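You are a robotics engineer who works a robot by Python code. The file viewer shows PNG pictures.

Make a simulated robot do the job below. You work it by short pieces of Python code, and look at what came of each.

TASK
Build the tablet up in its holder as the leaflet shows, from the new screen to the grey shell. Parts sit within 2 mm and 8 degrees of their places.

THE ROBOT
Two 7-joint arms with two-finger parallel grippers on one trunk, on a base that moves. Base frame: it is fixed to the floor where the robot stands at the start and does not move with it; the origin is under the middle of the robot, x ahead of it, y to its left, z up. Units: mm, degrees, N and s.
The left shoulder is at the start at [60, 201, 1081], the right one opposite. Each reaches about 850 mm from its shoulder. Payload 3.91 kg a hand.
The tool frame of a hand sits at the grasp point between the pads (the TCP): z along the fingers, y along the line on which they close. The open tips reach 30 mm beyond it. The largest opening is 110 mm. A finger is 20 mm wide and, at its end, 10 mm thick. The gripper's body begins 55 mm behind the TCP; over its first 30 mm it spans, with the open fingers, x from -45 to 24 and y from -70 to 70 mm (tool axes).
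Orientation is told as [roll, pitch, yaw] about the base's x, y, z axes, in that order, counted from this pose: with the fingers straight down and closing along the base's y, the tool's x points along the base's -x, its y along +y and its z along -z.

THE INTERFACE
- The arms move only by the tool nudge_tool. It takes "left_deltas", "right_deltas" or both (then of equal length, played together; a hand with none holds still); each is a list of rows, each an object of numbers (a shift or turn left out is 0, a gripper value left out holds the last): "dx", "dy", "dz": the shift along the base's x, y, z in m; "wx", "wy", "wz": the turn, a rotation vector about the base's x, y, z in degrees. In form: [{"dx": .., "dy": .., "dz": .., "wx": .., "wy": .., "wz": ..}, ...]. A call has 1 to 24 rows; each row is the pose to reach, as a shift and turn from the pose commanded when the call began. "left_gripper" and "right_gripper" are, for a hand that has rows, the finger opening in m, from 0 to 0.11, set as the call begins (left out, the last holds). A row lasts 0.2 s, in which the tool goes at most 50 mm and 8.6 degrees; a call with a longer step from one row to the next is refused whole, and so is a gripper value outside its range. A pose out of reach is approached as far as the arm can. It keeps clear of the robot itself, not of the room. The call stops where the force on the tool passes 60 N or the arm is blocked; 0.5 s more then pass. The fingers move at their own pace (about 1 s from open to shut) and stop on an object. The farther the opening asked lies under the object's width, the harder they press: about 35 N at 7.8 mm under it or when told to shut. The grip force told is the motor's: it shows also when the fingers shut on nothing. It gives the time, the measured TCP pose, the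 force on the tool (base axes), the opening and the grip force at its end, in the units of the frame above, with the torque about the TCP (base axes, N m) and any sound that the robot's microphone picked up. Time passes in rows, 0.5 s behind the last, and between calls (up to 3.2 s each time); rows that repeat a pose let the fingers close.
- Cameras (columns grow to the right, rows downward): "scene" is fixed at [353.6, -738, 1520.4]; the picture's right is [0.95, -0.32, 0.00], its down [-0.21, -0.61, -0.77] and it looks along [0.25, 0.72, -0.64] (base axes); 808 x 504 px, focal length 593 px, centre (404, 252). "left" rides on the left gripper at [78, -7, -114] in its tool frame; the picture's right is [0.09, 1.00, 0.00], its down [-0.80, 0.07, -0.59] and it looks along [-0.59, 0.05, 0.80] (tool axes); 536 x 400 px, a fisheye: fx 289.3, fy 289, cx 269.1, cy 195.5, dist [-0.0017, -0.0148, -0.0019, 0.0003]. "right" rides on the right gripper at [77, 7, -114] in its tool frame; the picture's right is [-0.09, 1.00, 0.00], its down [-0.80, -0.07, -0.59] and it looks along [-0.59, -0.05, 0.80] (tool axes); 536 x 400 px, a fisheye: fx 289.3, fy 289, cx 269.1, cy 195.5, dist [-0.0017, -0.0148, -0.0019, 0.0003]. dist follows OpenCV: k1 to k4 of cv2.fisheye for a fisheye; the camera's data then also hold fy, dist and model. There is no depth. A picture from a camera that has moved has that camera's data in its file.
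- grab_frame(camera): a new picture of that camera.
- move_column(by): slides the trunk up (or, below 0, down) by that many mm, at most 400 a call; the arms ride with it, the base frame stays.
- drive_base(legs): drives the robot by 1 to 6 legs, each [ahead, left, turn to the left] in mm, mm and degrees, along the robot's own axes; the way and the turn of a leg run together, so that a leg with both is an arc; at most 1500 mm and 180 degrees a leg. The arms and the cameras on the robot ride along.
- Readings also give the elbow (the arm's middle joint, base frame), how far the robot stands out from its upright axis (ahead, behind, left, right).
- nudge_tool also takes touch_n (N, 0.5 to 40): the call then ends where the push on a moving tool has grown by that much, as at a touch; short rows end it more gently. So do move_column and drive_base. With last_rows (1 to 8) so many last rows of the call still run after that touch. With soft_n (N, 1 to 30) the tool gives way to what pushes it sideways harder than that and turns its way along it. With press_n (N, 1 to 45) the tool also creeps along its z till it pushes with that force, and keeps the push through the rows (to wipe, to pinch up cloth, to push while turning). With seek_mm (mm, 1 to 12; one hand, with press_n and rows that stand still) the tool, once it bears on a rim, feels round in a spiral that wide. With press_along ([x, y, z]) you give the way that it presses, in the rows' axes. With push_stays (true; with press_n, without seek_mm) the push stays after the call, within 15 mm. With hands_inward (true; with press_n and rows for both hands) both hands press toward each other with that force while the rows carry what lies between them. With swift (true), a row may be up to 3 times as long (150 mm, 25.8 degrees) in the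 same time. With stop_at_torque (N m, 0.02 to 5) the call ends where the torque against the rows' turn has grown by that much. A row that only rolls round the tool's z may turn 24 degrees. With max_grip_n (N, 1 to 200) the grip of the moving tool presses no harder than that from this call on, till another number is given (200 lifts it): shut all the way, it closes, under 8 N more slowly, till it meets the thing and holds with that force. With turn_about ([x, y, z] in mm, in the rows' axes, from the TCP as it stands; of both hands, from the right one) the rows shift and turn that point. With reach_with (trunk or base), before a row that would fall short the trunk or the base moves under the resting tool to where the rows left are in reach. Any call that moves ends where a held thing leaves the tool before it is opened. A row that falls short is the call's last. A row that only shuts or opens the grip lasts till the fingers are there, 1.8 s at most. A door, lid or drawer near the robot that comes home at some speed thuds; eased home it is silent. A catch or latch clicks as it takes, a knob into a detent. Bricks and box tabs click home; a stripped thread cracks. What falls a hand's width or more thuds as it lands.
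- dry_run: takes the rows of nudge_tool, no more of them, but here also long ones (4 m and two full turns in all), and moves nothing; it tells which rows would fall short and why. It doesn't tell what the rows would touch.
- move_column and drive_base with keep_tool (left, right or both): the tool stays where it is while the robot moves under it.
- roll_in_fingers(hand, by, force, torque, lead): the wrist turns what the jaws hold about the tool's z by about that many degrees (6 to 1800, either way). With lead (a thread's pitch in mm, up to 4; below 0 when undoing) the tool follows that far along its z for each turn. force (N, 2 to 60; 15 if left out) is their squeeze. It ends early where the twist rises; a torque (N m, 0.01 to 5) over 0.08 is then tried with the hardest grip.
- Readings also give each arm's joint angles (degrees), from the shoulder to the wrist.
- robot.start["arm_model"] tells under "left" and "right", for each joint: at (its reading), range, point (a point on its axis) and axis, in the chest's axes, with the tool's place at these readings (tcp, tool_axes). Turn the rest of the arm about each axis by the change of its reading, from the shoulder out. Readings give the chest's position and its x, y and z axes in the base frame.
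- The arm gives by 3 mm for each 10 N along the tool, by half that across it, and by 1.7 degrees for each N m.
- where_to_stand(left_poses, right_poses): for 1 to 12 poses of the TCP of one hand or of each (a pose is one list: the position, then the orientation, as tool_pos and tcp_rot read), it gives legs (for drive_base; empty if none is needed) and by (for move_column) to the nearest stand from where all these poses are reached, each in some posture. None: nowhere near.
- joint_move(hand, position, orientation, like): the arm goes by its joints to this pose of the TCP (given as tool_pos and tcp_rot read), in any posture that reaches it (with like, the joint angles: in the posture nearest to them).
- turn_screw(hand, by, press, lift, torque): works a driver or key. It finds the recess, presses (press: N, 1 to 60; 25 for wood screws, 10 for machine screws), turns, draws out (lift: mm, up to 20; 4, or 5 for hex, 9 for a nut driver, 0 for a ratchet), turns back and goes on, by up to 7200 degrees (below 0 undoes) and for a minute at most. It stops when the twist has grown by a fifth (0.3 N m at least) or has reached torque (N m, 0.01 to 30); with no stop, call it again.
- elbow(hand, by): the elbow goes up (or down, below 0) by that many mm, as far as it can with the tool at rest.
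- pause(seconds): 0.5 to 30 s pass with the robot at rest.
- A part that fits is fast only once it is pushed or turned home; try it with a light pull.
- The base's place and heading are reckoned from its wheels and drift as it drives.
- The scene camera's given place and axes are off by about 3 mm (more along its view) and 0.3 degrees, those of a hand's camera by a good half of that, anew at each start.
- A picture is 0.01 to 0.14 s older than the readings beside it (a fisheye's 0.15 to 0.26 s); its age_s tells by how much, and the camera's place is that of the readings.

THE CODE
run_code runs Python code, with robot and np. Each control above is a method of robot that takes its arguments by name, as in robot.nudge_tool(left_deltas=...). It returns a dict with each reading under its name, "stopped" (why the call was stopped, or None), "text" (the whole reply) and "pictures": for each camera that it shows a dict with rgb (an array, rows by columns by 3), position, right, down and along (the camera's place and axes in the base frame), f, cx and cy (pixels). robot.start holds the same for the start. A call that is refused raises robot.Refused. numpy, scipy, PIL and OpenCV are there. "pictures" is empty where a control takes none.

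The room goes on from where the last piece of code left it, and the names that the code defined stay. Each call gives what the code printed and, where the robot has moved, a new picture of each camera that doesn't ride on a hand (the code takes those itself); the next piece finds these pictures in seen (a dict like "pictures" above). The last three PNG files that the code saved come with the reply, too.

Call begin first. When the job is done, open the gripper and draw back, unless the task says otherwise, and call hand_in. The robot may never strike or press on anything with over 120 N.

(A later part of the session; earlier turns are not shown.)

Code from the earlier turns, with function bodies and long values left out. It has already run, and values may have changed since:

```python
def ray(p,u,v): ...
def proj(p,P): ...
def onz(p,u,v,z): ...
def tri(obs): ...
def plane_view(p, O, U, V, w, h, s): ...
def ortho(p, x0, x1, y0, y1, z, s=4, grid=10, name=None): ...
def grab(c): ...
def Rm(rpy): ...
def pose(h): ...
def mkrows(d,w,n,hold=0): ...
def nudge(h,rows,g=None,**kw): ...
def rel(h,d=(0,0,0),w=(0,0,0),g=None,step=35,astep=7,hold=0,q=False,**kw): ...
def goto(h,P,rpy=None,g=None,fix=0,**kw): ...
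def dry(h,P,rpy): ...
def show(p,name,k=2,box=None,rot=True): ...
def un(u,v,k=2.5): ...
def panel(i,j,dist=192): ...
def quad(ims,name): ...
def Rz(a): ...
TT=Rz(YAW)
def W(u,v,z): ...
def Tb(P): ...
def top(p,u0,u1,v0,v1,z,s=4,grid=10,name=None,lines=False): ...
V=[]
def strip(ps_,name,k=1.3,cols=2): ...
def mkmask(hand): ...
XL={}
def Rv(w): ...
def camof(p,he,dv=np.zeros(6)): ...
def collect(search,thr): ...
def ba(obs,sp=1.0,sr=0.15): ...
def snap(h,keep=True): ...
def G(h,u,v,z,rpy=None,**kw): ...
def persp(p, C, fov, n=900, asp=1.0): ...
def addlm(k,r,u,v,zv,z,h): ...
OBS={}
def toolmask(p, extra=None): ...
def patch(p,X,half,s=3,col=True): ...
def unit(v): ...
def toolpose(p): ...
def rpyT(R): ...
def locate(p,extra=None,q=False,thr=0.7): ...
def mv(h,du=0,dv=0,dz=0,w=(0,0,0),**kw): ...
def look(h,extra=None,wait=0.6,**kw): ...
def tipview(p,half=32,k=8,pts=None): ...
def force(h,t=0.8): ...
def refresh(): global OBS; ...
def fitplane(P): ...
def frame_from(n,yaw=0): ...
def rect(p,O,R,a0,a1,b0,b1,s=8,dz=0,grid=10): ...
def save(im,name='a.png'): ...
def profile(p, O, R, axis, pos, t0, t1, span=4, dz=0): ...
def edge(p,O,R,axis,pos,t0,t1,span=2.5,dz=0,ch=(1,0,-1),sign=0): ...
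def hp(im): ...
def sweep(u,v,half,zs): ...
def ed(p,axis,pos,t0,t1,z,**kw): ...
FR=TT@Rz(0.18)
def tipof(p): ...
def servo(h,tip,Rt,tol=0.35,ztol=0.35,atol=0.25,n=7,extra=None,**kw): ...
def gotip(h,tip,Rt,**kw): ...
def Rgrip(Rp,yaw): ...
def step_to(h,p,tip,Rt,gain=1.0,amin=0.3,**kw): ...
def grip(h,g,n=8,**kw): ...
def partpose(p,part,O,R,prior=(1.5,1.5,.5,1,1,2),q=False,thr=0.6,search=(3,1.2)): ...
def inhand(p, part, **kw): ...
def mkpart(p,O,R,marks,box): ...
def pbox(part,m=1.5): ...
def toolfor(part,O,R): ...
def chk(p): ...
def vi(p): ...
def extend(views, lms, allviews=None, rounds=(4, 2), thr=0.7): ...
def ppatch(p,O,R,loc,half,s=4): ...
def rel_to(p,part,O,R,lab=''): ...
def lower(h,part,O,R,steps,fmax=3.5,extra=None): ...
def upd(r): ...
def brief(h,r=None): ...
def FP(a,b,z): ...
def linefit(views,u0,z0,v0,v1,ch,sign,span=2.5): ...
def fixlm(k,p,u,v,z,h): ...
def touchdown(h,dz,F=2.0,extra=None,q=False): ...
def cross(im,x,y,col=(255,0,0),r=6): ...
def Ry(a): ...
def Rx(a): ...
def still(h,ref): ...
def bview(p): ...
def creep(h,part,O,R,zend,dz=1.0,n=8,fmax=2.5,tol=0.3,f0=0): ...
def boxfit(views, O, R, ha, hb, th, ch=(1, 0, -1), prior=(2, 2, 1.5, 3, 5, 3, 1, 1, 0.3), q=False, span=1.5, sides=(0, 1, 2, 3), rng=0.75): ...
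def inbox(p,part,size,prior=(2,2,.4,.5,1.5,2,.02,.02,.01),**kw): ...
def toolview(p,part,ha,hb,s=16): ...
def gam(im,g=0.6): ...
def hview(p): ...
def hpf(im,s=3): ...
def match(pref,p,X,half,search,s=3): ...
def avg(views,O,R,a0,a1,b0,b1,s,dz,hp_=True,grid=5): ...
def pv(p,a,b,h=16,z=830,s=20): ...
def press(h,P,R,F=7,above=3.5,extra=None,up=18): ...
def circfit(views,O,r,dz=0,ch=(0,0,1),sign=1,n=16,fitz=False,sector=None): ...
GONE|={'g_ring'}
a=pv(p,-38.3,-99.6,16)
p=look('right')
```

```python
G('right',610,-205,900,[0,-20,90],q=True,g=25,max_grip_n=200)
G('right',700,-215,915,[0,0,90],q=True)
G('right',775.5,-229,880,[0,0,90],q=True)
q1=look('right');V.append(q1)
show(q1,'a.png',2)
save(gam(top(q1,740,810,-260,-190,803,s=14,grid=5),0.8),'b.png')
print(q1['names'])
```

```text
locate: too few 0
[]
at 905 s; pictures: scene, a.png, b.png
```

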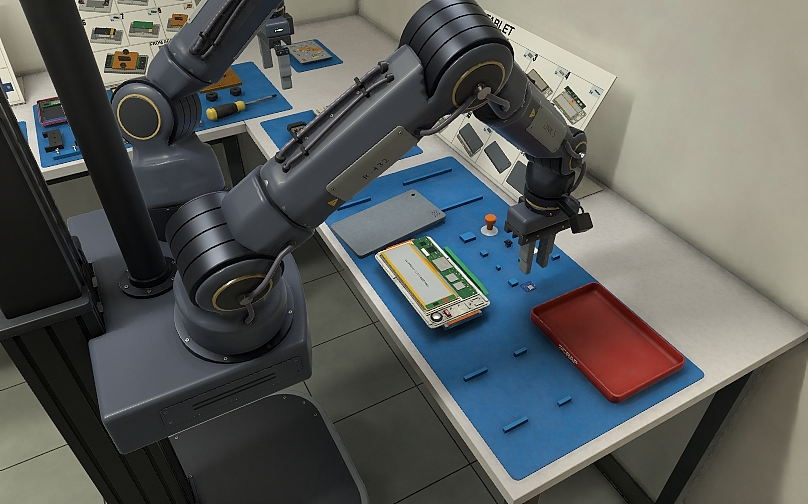

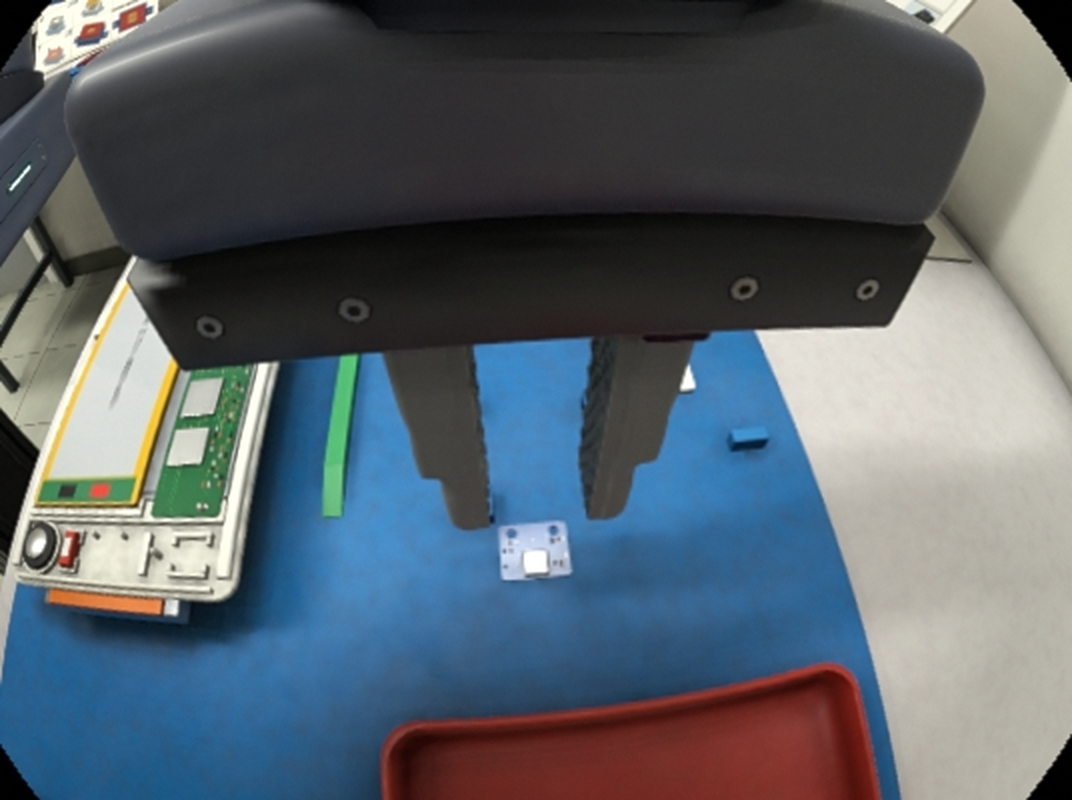

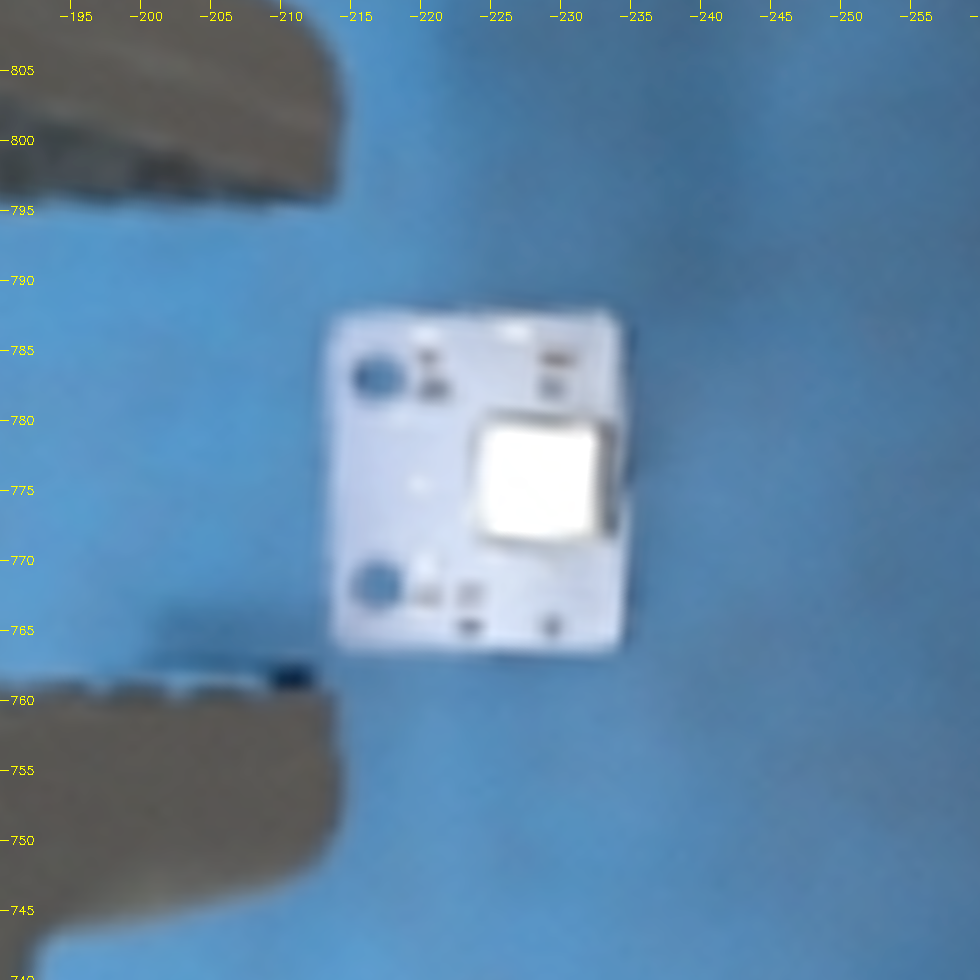

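```python
BVW=[q1]
def view(h,u,v,z,rpy,g=None):
    G(h,u,v,z,rpy,q=True,g=g);p=look(h);V.append(p);return p
BVW.append(view('right',720,-215,880,[0,0,90],g=70))
BVW.append(view('right',775,-170,875,[0,0,90]))
BVW.append(view('right',825,-150,875,[0,0,90]))
BVW.append(view('right',815,-105,880,[0,0,90]))
BVW.append(view('right',775.5,-215,850,[0,0,90]))
G('right',775,-195,870,[0,-25,90],q=True)
qo=view('right',775,-170,848,[0,-45,90])
save(gam(persp(qo,W(775.5,-224,803),50,1000,0.6),1.0),'a.png')
show(BVW[2],'b.png',2);show(BVW[4],'c.png',2)
```

```text
right n 9 ok 8 tip [ 717.18 -213.49  851.42] rpy [-0.41 -0.08 89.95] read tip [ 716.6 -215.8  852.1] dv [0.2 0.4 0.3]
right n 4 ok 4 tip [ 778.38 -169.74  844.79] rpy [ 0.2  -0.18 89.88] read tip [ 778.4 -171.2  844.9] dv [-0.4  0.6  0.9]
right n 7 ok 5 tip [ 826.34 -147.75  842.74] rpy [ 0.05 -0.2  89.86] read tip [ 825.5 -149.4  842.8] dv [-0.4  1.4 -0.5]
right n 12 ok 9 tip [ 814.75 -103.32  851.81] rpy [-0.04  0.21 90.11] read tip [ 814.1 -105.1  851.7] dv [-0.1  0.5  0.6]
locate: too few 0
locate: too few 1
at 917 s; pictures: scene, a.png, b.png, c.png
```

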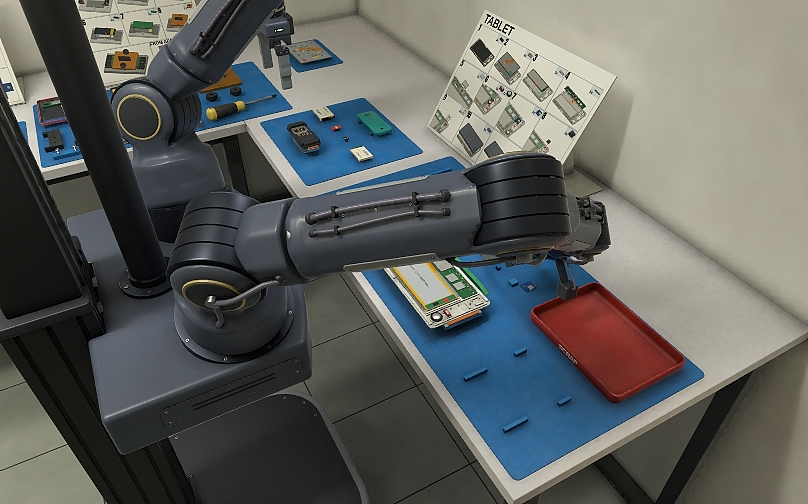

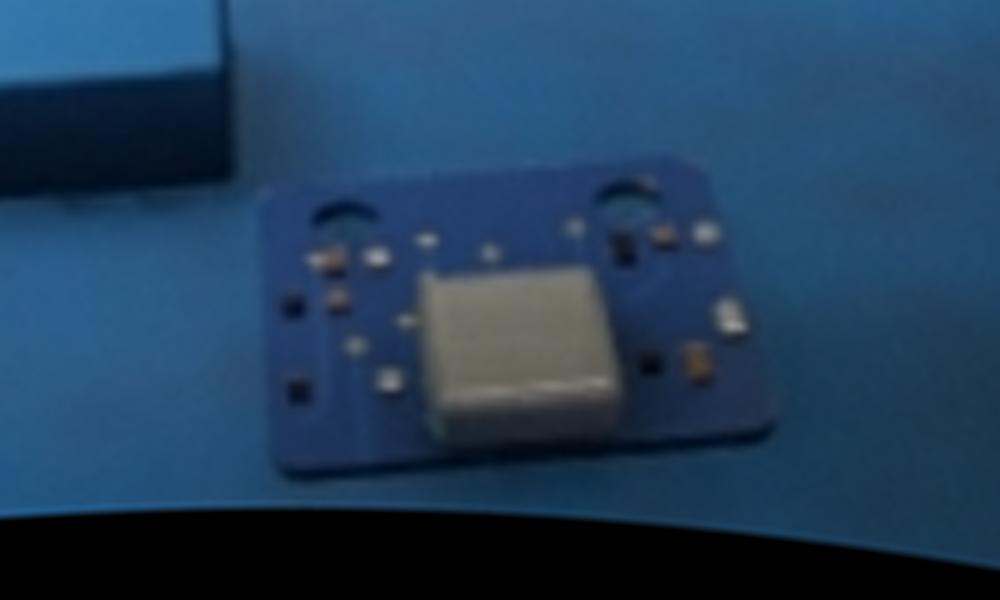

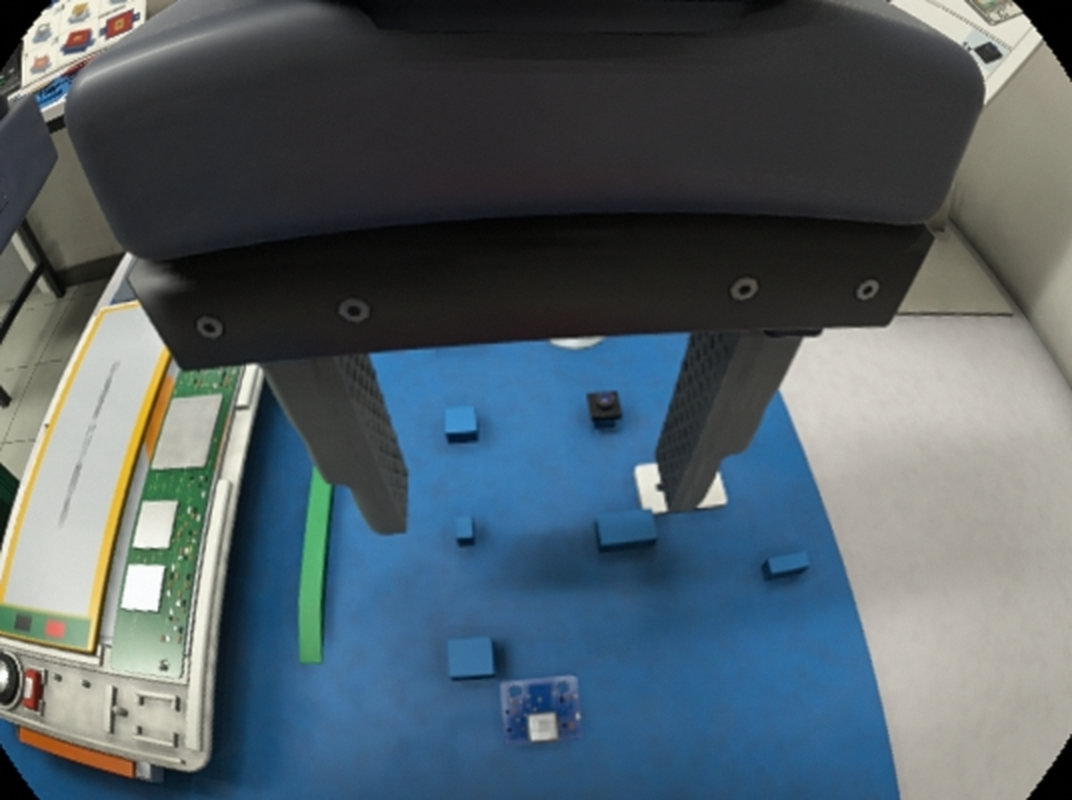

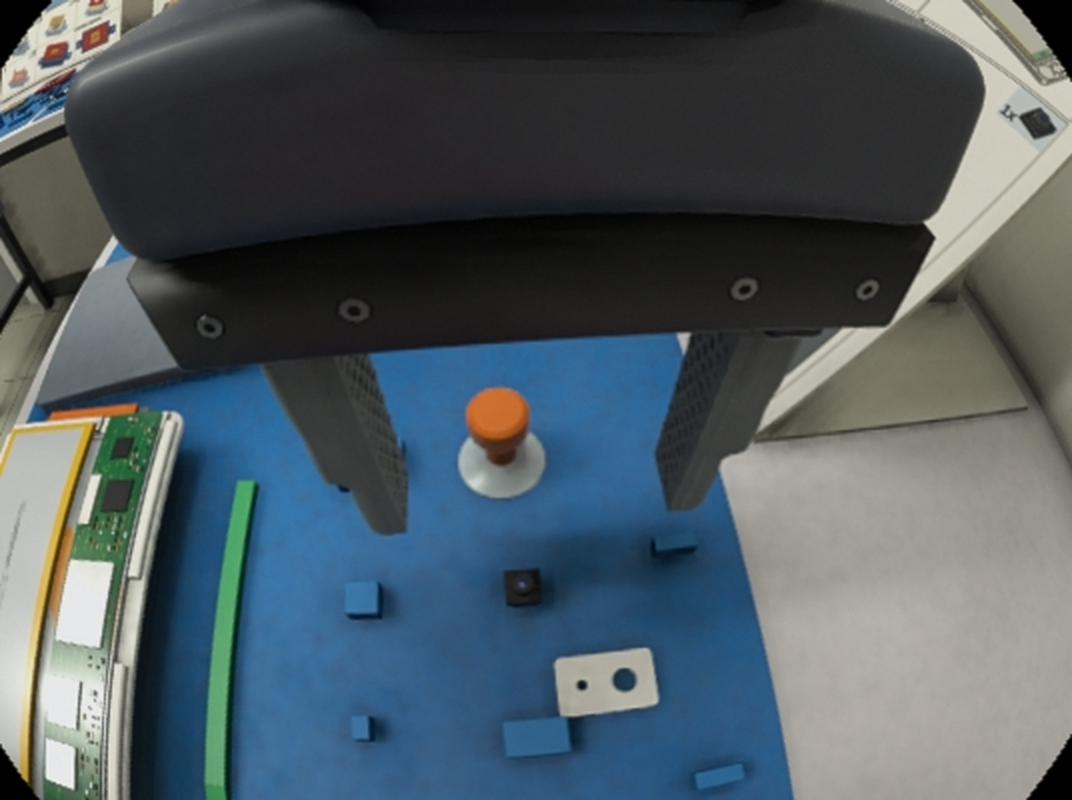

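```python
G('right',775,-195,875,[0,-20,90],q=True)
BVW.append(view('right',775.5,-229,862,[0,0,90],g=50))
BVW.append(view('right',785,-200,860,[0,0,90]))
ims=[gam(top(p,690,880,-300,-100,803,s=2.6,grid=20),0.8) for p in (BVW[5],BVW[6],BVW[7],BVW[2])]
save(np.vstack([np.hstack(ims[:2]),np.hstack(ims[2:])]),'a.png')
```

```text
locate: too few 0
locate: too few 1
at 922 s; pictures: scene, a.png
```

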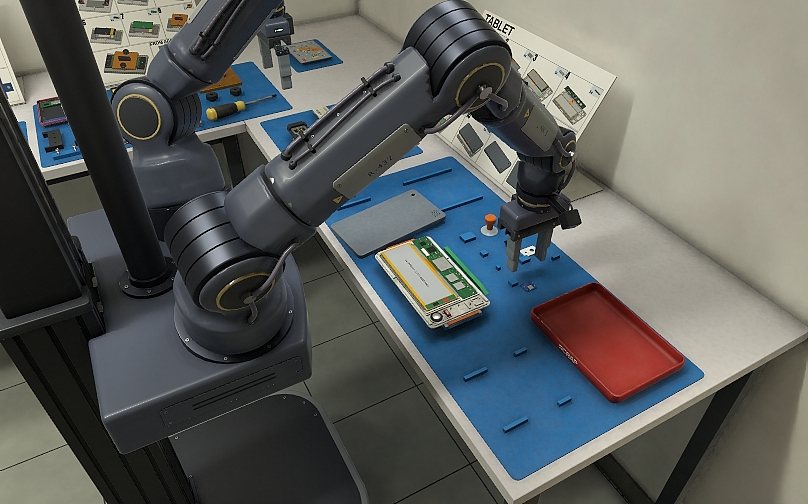

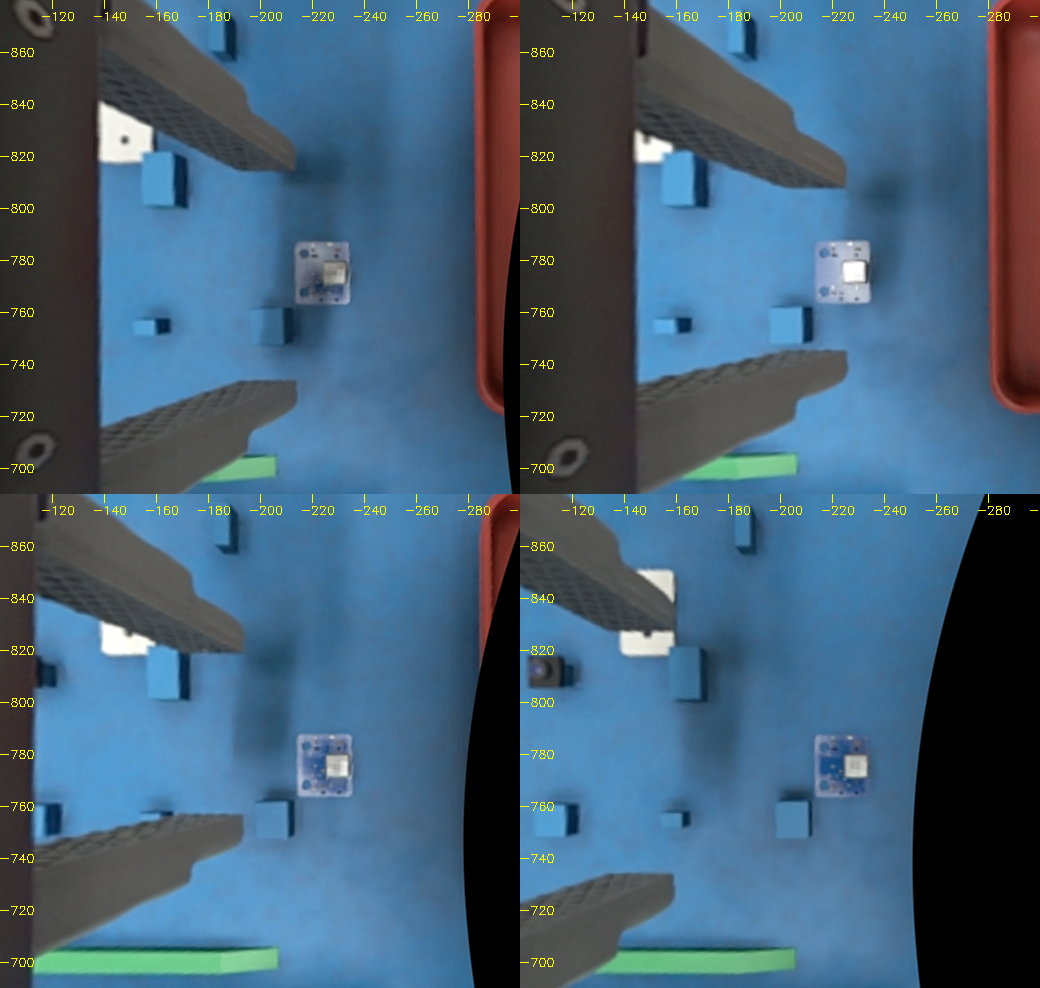

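```python
r6=BVW[6]
extend(BVW,{'h_b3':(r6,755.2,-205,803,808,10),'h_b2':(r6,755,-159,803,807,8),'h_b5':(r6,864,-185,803,807,9),'h_b6':(r6,811,-164,803,808,12),'h_sp':(r6,701,-205,803,803,7),'h_tr':(r6,728,-285,803,812,9),'h_port':(r6,775.5,-228.5,803,805.5,7)})
for p in BVW: print(Tb(tipof(p)).round(2),p['dv'].round(2))
ims=[gam(top(p,758,793,-241,-206,802.8,s=14,grid=5),0.9) for p in (BVW[5],BVW[6],BVW[7],BVW[2])]
save(np.vstack([np.hstack(ims[:2]),np.hstack(ims[2:])]),'a.png')
```

```text
109 obs median 0.24 bad 15
  h_b3 [ 755.53 -207.89  807.4 ] 3
  h_b2 [ 755.3  -162.63  806.91] 3
  h_b5 [ 861.47 -188.54  807.51] 5
  h_b6 [ 809.77 -168.32  807.84] 1
  h_sp [ 700.52 -204.58  802.32] 6
  h_tr [ 730.92 -287.04  816.76] 2
  h_port [ 775.13 -229.57  804.81] 5
[ 775.26 -226.75  848.53] [-0.51 -0.31  0.45 -0.07 -0.05 -0.04]
[ 717.12 -213.5   851.44] [ 0.06  0.39  0.38  0.05 -0.05 -0.08]
[ 778.29 -169.84  844.5 ] [-0.59  0.41  0.55  0.09  0.   -0.02]
[ 826.28 -147.8   842.87] [-0.41  1.36 -0.4   0.05 -0.05 -0.07]
[ 814.75 -103.32  851.81] [-0.07  0.5   0.58  0.   -0.06 -0.  ]
[ 773.47 -212.68  819.6 ] [ 0.38  0.15 -0.68 -0.06 -0.03 -0.02]
[ 774.65 -230.33  832.47] [-0.08 -0.28  0.34 -0.06  0.04 -0.08]
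[ 785.82 -196.57  830.52] [-0.46  0.78 -0.51 -0.03 -0.01  0.01]
at 922 s; pictures: a.png
```

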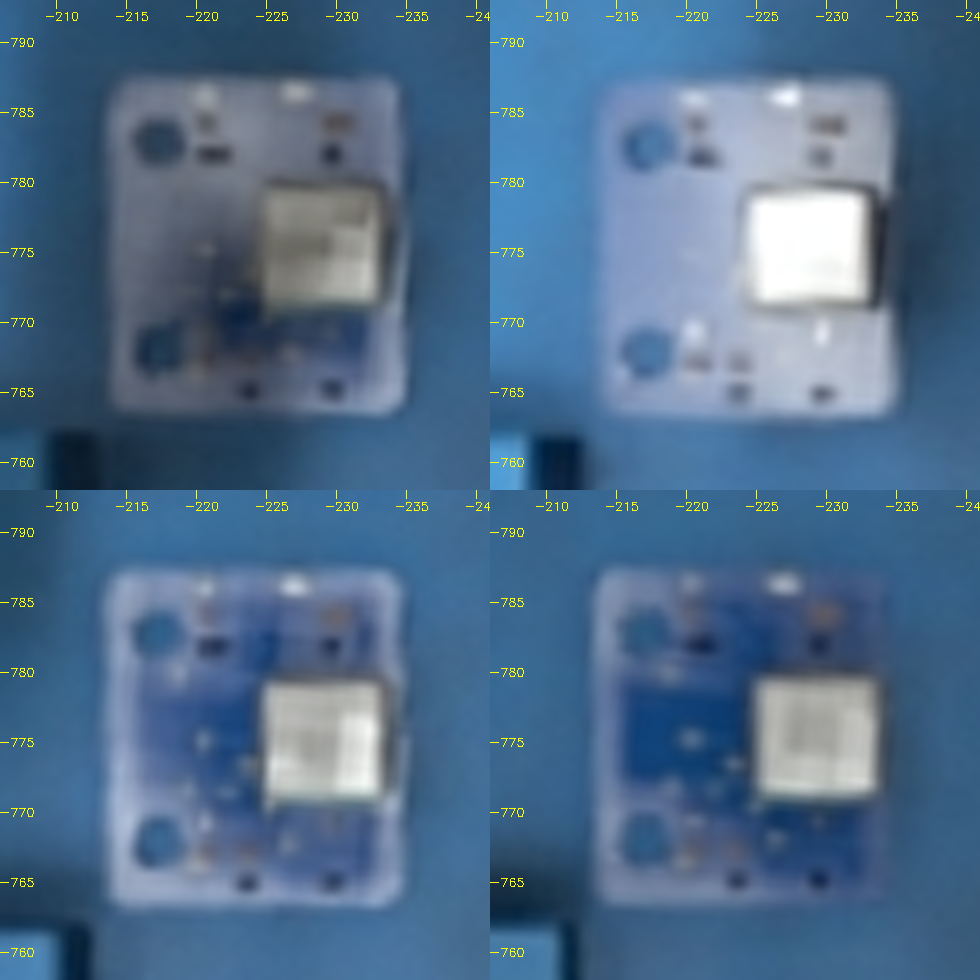

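```python
Rb=Rgrip(TT,90)
gotip('right',W(775.3,-230.2,818),Rb,g=16,step=10)
p=servo('right',W(775.3,-230.2,809),Rb,tol=0.4,ztol=0.5,atol=0.3,n=6,step=3,touch_n=4)
print(p['names'])
show(p,'a.png',4,(170,50,370,200))
save(gam(top(p,755,795,-245,-205,805.8,s=16,grid=5),0.8),'b.png')
```

```text
servo n 8 err [-0.32 -0.45 -9.82] [-0.04  0.39 -0.13]
  servo n 6 err [-1.12 -0.1  -0.46] [-0.    0.46 -0.15]
  servo n 6 err [-0.67  0.23  0.26] [ 0.12 -0.29 -0.13]
  servo n 6 err [0.13 0.97 0.42] [ 0.13 -0.24 -0.15]
  servo n 7 err [0.16 0.43 0.3 ] [ 0.14 -0.26 -0.15]
  servo n 7 err [ 0.1  -0.05  0.13] [ 0.1  -0.3  -0.16]
['g_red', 'g_redF', 'g_blk', 'g_b1', 'g_cl1', 'h_sp', 'h_tr']
at 930 s; pictures: scene, a.png, b.png
```

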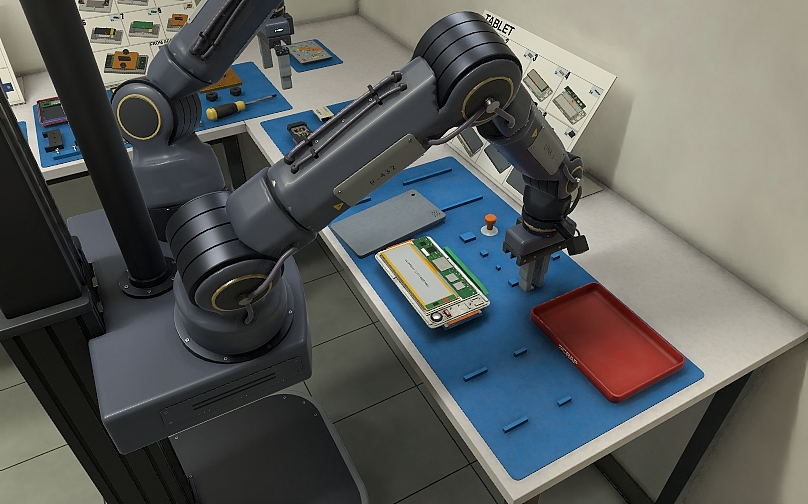

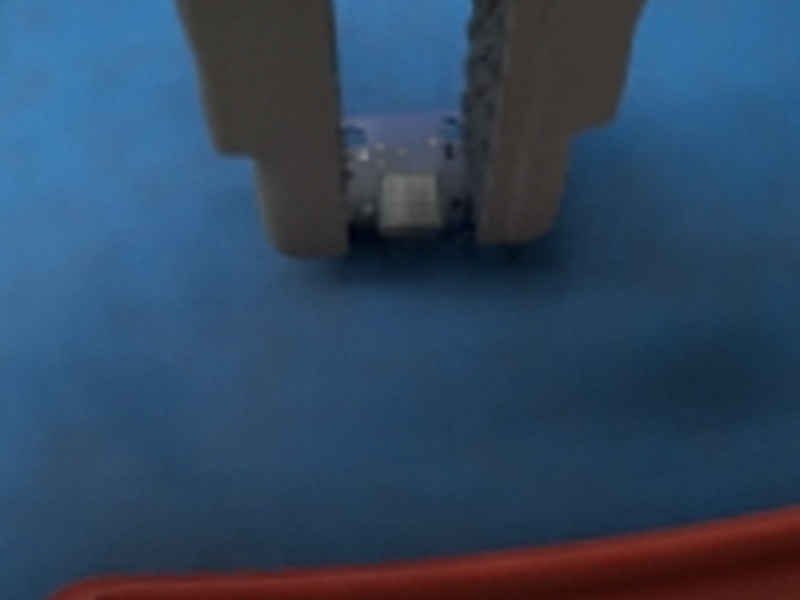

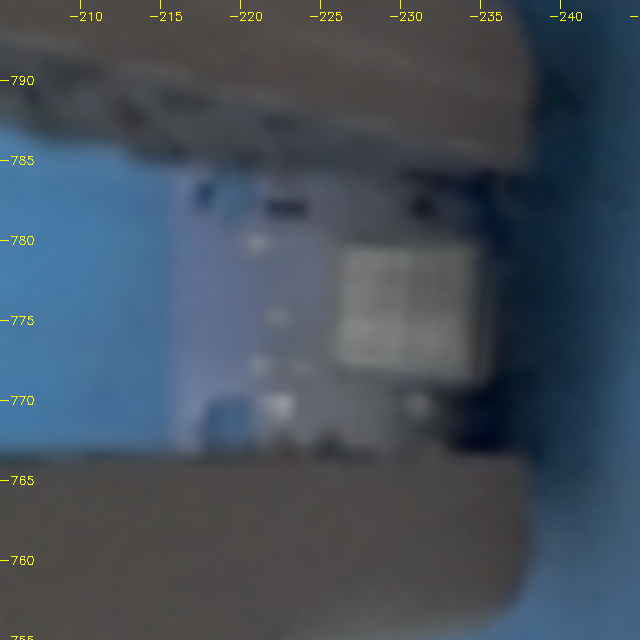

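```python
f0=force('right',0.5)
mv('right',0,0,-3.2,step=0.8,touch_n=2.5)
for i in range(6):
    f=force('right',0.5);p=look('right',wait=0)
    if f[2]-f0[2]>1.2 : break
    mv('right',0,0,-0.7,step=0.5)
show(p,'a.png',4,(170,50,370,200))
save(gam(top(p,755,795,-245,-205,802.8,s=16,grid=5),0.8),'b.png')
```

```text
F(table) [-0.2  0.3 -0.1] T [-0.03  0.    0.03] open 16.3 grip 0.1
   F(table) [-0.2  0.5  0.2] T [ 0.01  0.02 -0.01] open 16.3 grip 0.0
right n 5 ok 5 tip [ 775.49 -230.    805.25] rpy [ 0.28  0.05 90.16] read tip [ 773.9 -231.1  805.6] dv [-0.3  0.8 -0.1]
   F(table) [ 0.3 -0.1 -0.1] T [-0.04 -0.03  0.01] open 16.3 grip 0.0
right n 5 ok 5 tip [ 775.93 -229.82  803.86] rpy [ 0.32  0.1  90.2 ] read tip [ 775.4 -229.6  803.5] dv [0.7 0.3 0.2]
   F(table) [-0.  -0.2  0.4] T [-0.01 -0.04  0.02] open 16.3 grip 0.0
right n 5 ok 5 tip [ 775.22 -229.71  803.3 ] rpy [ 0.34  0.11 90.19] read tip [ 774.9 -230.2  802.7] dv [-0.3  0.7  1.1]
   F(table) [-0.  -0.3  0.8] T [-0.01  0.02  0.  ] open 16.3 grip 0.0
right n 5 ok 5 tip [ 774.59 -230.11  803.44] rpy [ 0.35  0.1  90.18] read tip [ 774.5 -230.5  802.9] dv [-0.4  0.7  1. ]
   F(table) [-0.7 -1.4  1.5] T [-0.03 -0.04 -0.02] open 16.3 grip 0.0
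right n 5 ok 4 tip [ 774.66 -229.89  803.2 ] rpy [ 0.32  0.13 90.16] read tip [ 774.5 -230.4  802.6] dv [-0.4  0.7  1.1]
at 937 s; pictures: scene, a.png, b.png
```

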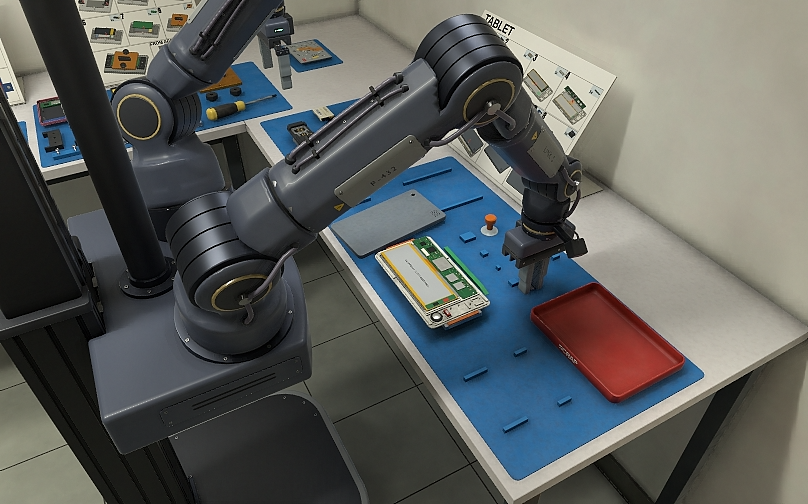

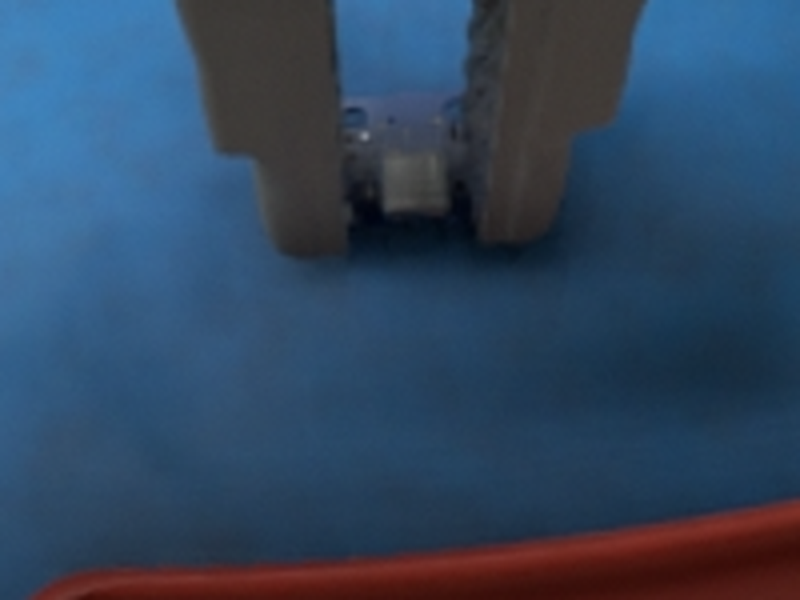

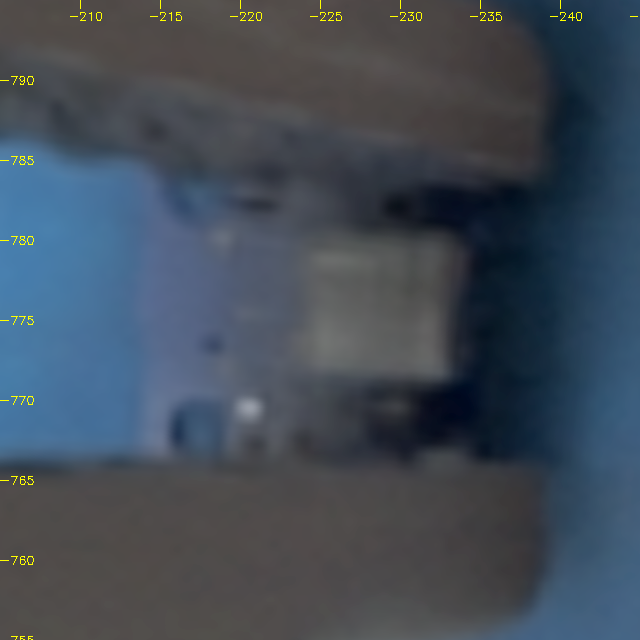

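```python
mv('right',0.2,-0.2,0.7,step=0.5)
f=force('right',0.6);pre=look('right',wait=0)
grip('right',0,n=12,max_grip_n=9)
f=force('right',0.8);p=look('right',wait=0)
show(p,'a.png',4,(170,50,370,200))
save(np.hstack([gam(top(x,755,795,-245,-205,802.8,s=14,grid=5),0.7) for x in (pre,p)]),'b.png')
```

```text
F(table) [0.3 0.6 0.3] T [-0.02 -0.01 -0.01] open 16.3 grip 0.0
right n 5 ok 4 tip [ 775.67 -229.78  803.46] rpy [ 0.35  0.1  90.2 ] read tip [ 775.8 -230.2  802.3] dv [-0.3  0.7  1.1]
right F [-0.2  0.3  1.5] open 7.9 grip 12.8 stop 
   F(table) [-0.2  0.1  0.6] T [ 0.01 -0.    0.  ] open 7.9 grip 12.7
right n 5 ok 4 tip [ 775.02 -229.65  803.53] rpy [ 0.56  0.09 90.2 ] read tip [ 775.  -229.6  802.9] dv [-0.1 -0.3  0.1]
at 942 s; pictures: scene, a.png, b.png
```

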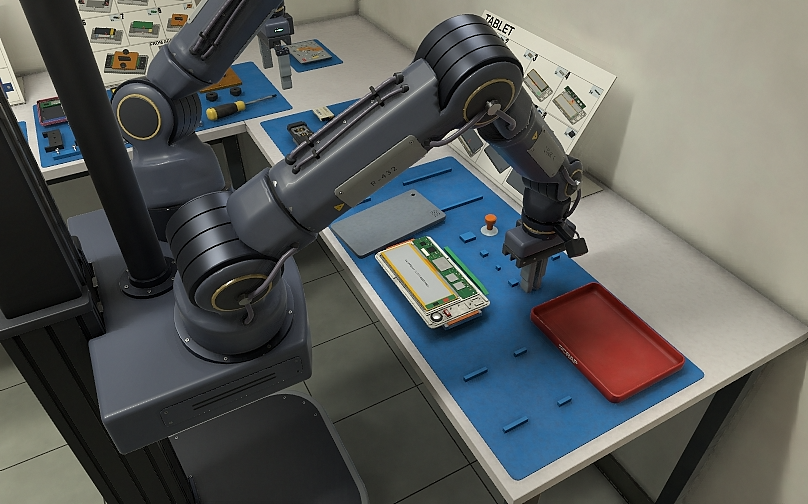

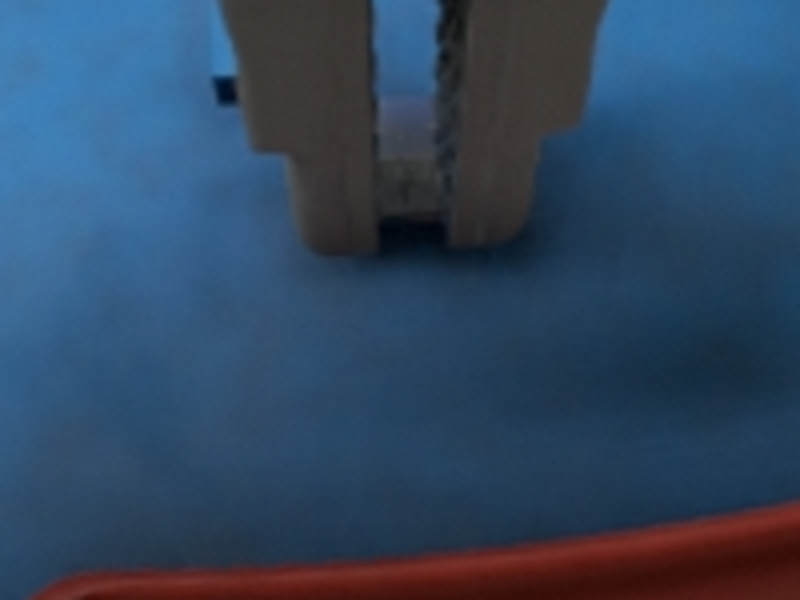

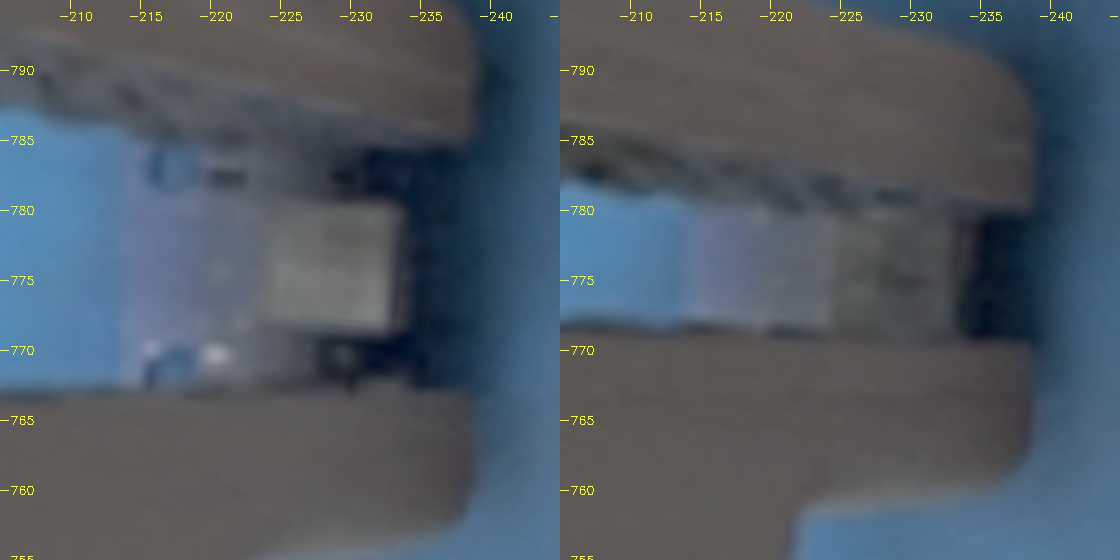

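```python
for k in ('blue','h_port'): GONE.add(k)
pg0=p
blu=mkpart(p,W(775.3,-217.25,802.8),TT@Rz(0.1),[((0,3.4,0),(2.5,2.5)),((0,-17.3,2),(2.5,2.5))],(12,17,1))
print(blu['o'].round(2))
mv('right',0,0,6,step=1.5)
p1=look('right',pbox(blu))
mv('right',0,0,40,step=8)
p2=look('right',pbox(blu));force('right')
def tv(p,part,a0,a1,b0,b1,s=14,dz=0): return rect(p,p['t']+p['R']@part['o'],p['R']@part['r'],a0,a1,b0,b1,s,dz=dz,grid=5)
save(np.hstack([gam(tv(x,blu,-16,16,-24,8,s=11),0.7) for x in (pg0,p1,p2)]),'a.png')
for x in (pg0,p1,p2):
    O=x['t']+x['R']@blu['o'];R=x['R']@blu['r']
    print(edge(x,O,R,1,3.5,-2,3,2.5,ch=(1,0,0),sign=-1),edge(x,O,R,1,-8.6,-2,3,2,dz=3,ch=(0,0,1),sign=1),edge(x,O,R,1,-17.5,-2,3,2,dz=3,ch=(1,1,1),sign=0))
```

```text
[-12.4   -0.33  30.71]
right n 7 ok 7 tip [ 774.58 -229.78  810.06] rpy [ 0.4   0.14 90.15] read tip [ 774.2 -231.4  810.2] dv [-0.5  0.5  0.3]
right n 15 ok 15 tip [ 776.06 -229.69  848.69] rpy [ 0.41  0.17 90.15] read tip [ 776.3 -230.5  848.5] dv [-0.3  0.7 -0.1]
   F(table) [-0.3 -0.7 -0.6] T [ 0.   -0.04 -0.01] open 7.9 grip 12.2
3.26 -9.01 -17.36
2.46 -8.98 -18.67
2.25 -8.64 -19.14
at 947 s; pictures: scene, a.png
```

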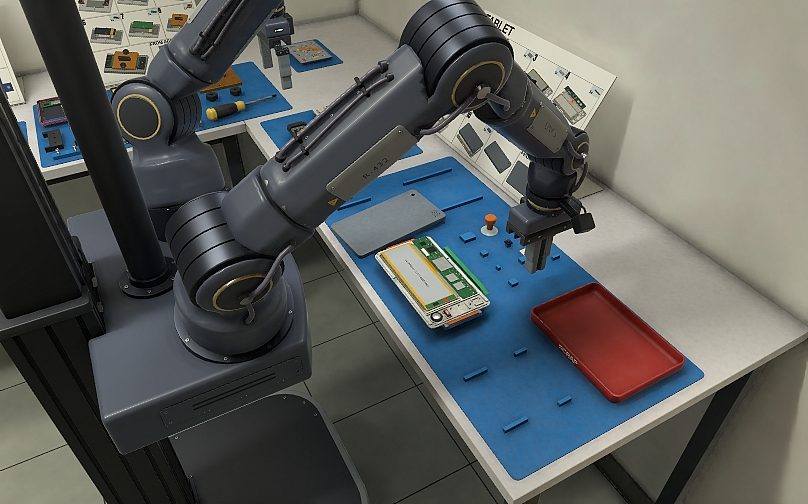

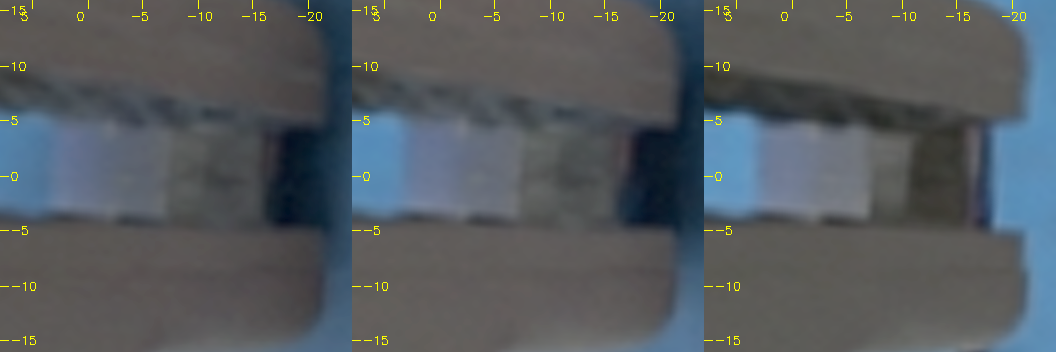

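```python
for x in (pre,pg0,p1,p2):
    O=x['t']+x['R']@blu['o'];R=x['R']@blu['r']
    xs,c=profile(x,O,R,1,3.0,-2,3,3,0)
    print(np.round(xs[::4],1)); print(np.round((c[::4,2]-c[::4,0])).astype(int)); print(np.round((c[::4,1]-c[::4,0])).astype(int))
    print(edge(x,O,R,1,3.2,-2,3,2.5,ch=(-1,0,1),sign=1),edge(x,O,R,1,3.2,-2,3,2.5,ch=(-1,1,0),sign=1))
```

```text
[0.  0.4 0.8 1.2 1.6 2.  2.4 2.8 3.2 3.6 4.  4.4 4.8 5.2 5.6 6. ]
[47 48 49 50 51 53 55 58 63 67 72 75 78 81 82 84]
[14 15 15 15 16 16 18 20 23 27 31 34 37 39 40 41]
3.69 3.71
[0.  0.4 0.8 1.2 1.6 2.  2.4 2.8 3.2 3.6 4.  4.4 4.8 5.2 5.6 6. ]
[37 39 41 44 46 49 52 56 61 65 70 73 75 77 78 79]
[11 11 12 13 15 16 18 22 26 29 33 35 37 38 38 39]
3.15 3.17
[0.  0.4 0.8 1.2 1.6 2.  2.4 2.8 3.2 3.6 4.  4.4 4.8 5.2 5.6 6. ]
[ 41  42  43  45  46  50  56  63  72  81  90  95  99 100 100 101]
[12 13 13 14 15 17 20 26 32 38 44 48 50 52 52 53]
3.21 3.22
[0.  0.4 0.8 1.2 1.6 2.  2.4 2.8 3.2 3.6 4.  4.4 4.8 5.2 5.6 6. ]
[ 36  37  37  39  40  45  52  63  76  87  97 103 106 106 106 105]
[11 11 12 12 13 16 21 27 36 43 50 54 56 56 56 56]
3.11 3.14
at 947 s; pictures: none, as the robot has not moved
```

```python
blu['o']=blu['o']+blu['r']@[0,-0.35,0]
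def bedge(x):
    O=x['t']+x['R']@blu['o'];R=x['R']@blu['r'];return edge(x,O,R,1,3.5,-2,3,2.5,ch=(1,0,-1),sign=0)
Oblu=FP(-0.35,-92.65,829.3)
tip,Rt=toolfor(blu,Oblu,FR)
gotip('right',W(740,-235,865),Rt,step=15)
gotip('right',tip+[0,0,30],Rt,step=15)
gotip('right',tip+[0,0,15],Rt,step=6)
p=servo('right',tip+[0,0,9],Rt,tol=0.3,ztol=0.6,atol=0.3,n=7,extra=pbox(blu),step=2,touch_n=4)
rel_to(p,blu,Oblu,FR);print(bedge(p),p['names'])
show(p,'a.png',4,(150,40,390,200))
```

```text
servo n 6 err [-1.51 -1.14 -5.09] [-0.53  0.12  0.02]
  servo n 6 err [-0.24 -1.36  0.24] [-0.06 -0.13  0.03]
  servo n 6 err [ 0.78 -0.04 -0.34] [ 0.04 -0.1   0.03]
  servo n 6 err [ 0.77 -0.06 -0.31] [ 0.04 -0.1   0.02]
  servo n 6 err [-0.26 -0.26  0.61] [-0.08 -0.13  0.04]
  servo n 6 err [-0.26 -0.72  0.15] [-0.07 -0.13  0.04]
  servo n 6 err [-0.65  0.34 -0.51] [-0.01 -0.15 -0.03]
   off [ 0.65 -0.34  9.51] ang [0.01 0.15 0.03] tipz 839.55 n 6
3.42 ['b3', 'g_b2', 'g_cl1', 'g_NR', 'g_FR', 'h_sp']
at 958 s; pictures: scene, a.png
```

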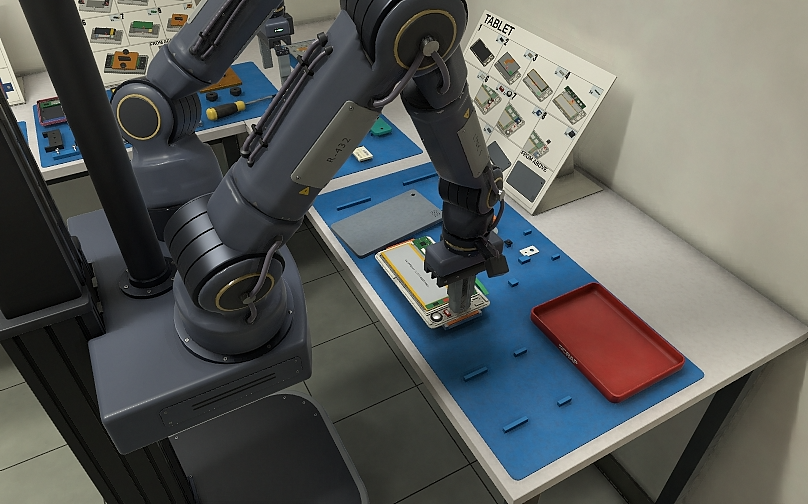

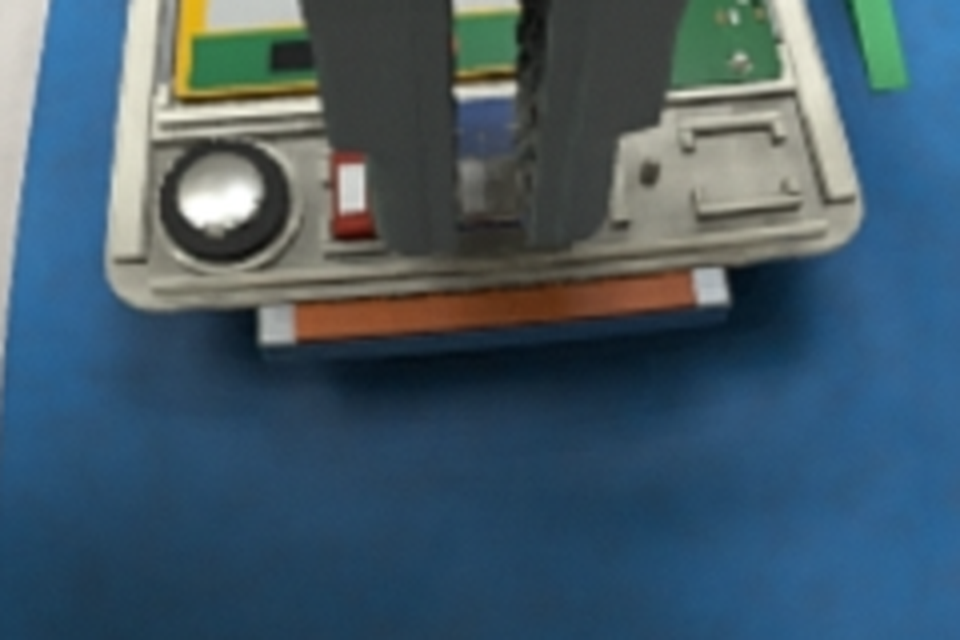

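```python
p=creep('right',blu,Oblu,FR,zend=5.0,dz=1.3,n=12,fmax=2.0,tol=0.25)
rel_to(p,blu,Oblu,FR);print(bedge(p),p['names'])
show(p,'a.png',4,(150,40,390,200))
```

```text
F(table) [-0.   1.2  0.1] T [ 0.01  0.03 -0.01] open 7.9 grip 12.9
  off [ 0.63 -0.31  9.46] tipz 839.49 n 6
   F(table) [-0.2 -0.5 -0.3] T [-0.01 -0.01  0.  ] open 7.9 grip 12.9
  off [ 0.06 -0.72  8.88] tipz 838.91 n 6
   F(table) [0.7 0.4 0.2] T [-0.   -0.03 -0.01] open 7.9 grip 13.2
  off [-0.38  0.27  8.45] tipz 838.47 n 6
   F(table) [-0.5 -0.1  0.7] T [ 0.02 -0.02  0.02] open 7.9 grip 13.0
  off [-0.11  1.05  7.2 ] tipz 837.22 n 6
   F(table) [0.5 0.5 0.1] T [ 0.04  0.01 -0.01] open 7.9 grip 12.4
  off [-0.36 -0.66  7.86] tipz 837.89 n 6
   F(table) [ 0.7  0.3 -1.1] T [-0.02  0.01  0.  ] open 7.9 grip 12.9
  off [0.32 1.18 7.87] tipz 837.91 n 6
   F(table) [ 0.5 -0.6  0.2] T [-0.01 -0.03 -0.03] open 7.9 grip 12.0
  off [ 0.79 -0.13  7.39] tipz 837.42 n 6
   F(table) [0.3 0.1 0.7] T [ 0.01 -0.   -0.03] open 7.9 grip 12.5
  off [ 0.8  -0.12  7.4 ] tipz 837.43 n 6
   F(table) [-0.5 -0.  -0.2] T [ 0.    0.03 -0.02] open 7.9 grip 12.4
  off [-0.53 -0.12  7.89] tipz 837.91 n 6
   F(table) [-0.1 -0.1  0.6] T [-0.01 -0.01 -0.02] open 7.9 grip 12.7
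  off [-1.04 -0.06  5.63] tipz 835.68 n 6
   F(table) [-0.4 -0.8  0. ] T [ 0.03 -0.    0.01] open 7.9 grip 12.8
  off [-0.7  -1.13  6.35] tipz 836.38 n 6
   F(table) [ 0.   0.8 -0.4] T [-0.01 -0.01 -0.01] open 7.9 grip 13.0
  off [ 0.6  -0.18  6.68] tipz 836.71 n 6
   off [ 0.6  -0.18  6.68] ang [ 0.02  0.07 -0.02] tipz 836.71 n 6
3.59 ['b3', 'g_b2', 'g_cl1', 'g_NR', 'g_FR', 'h_sp']
at 973 s; pictures: scene, a.png
```

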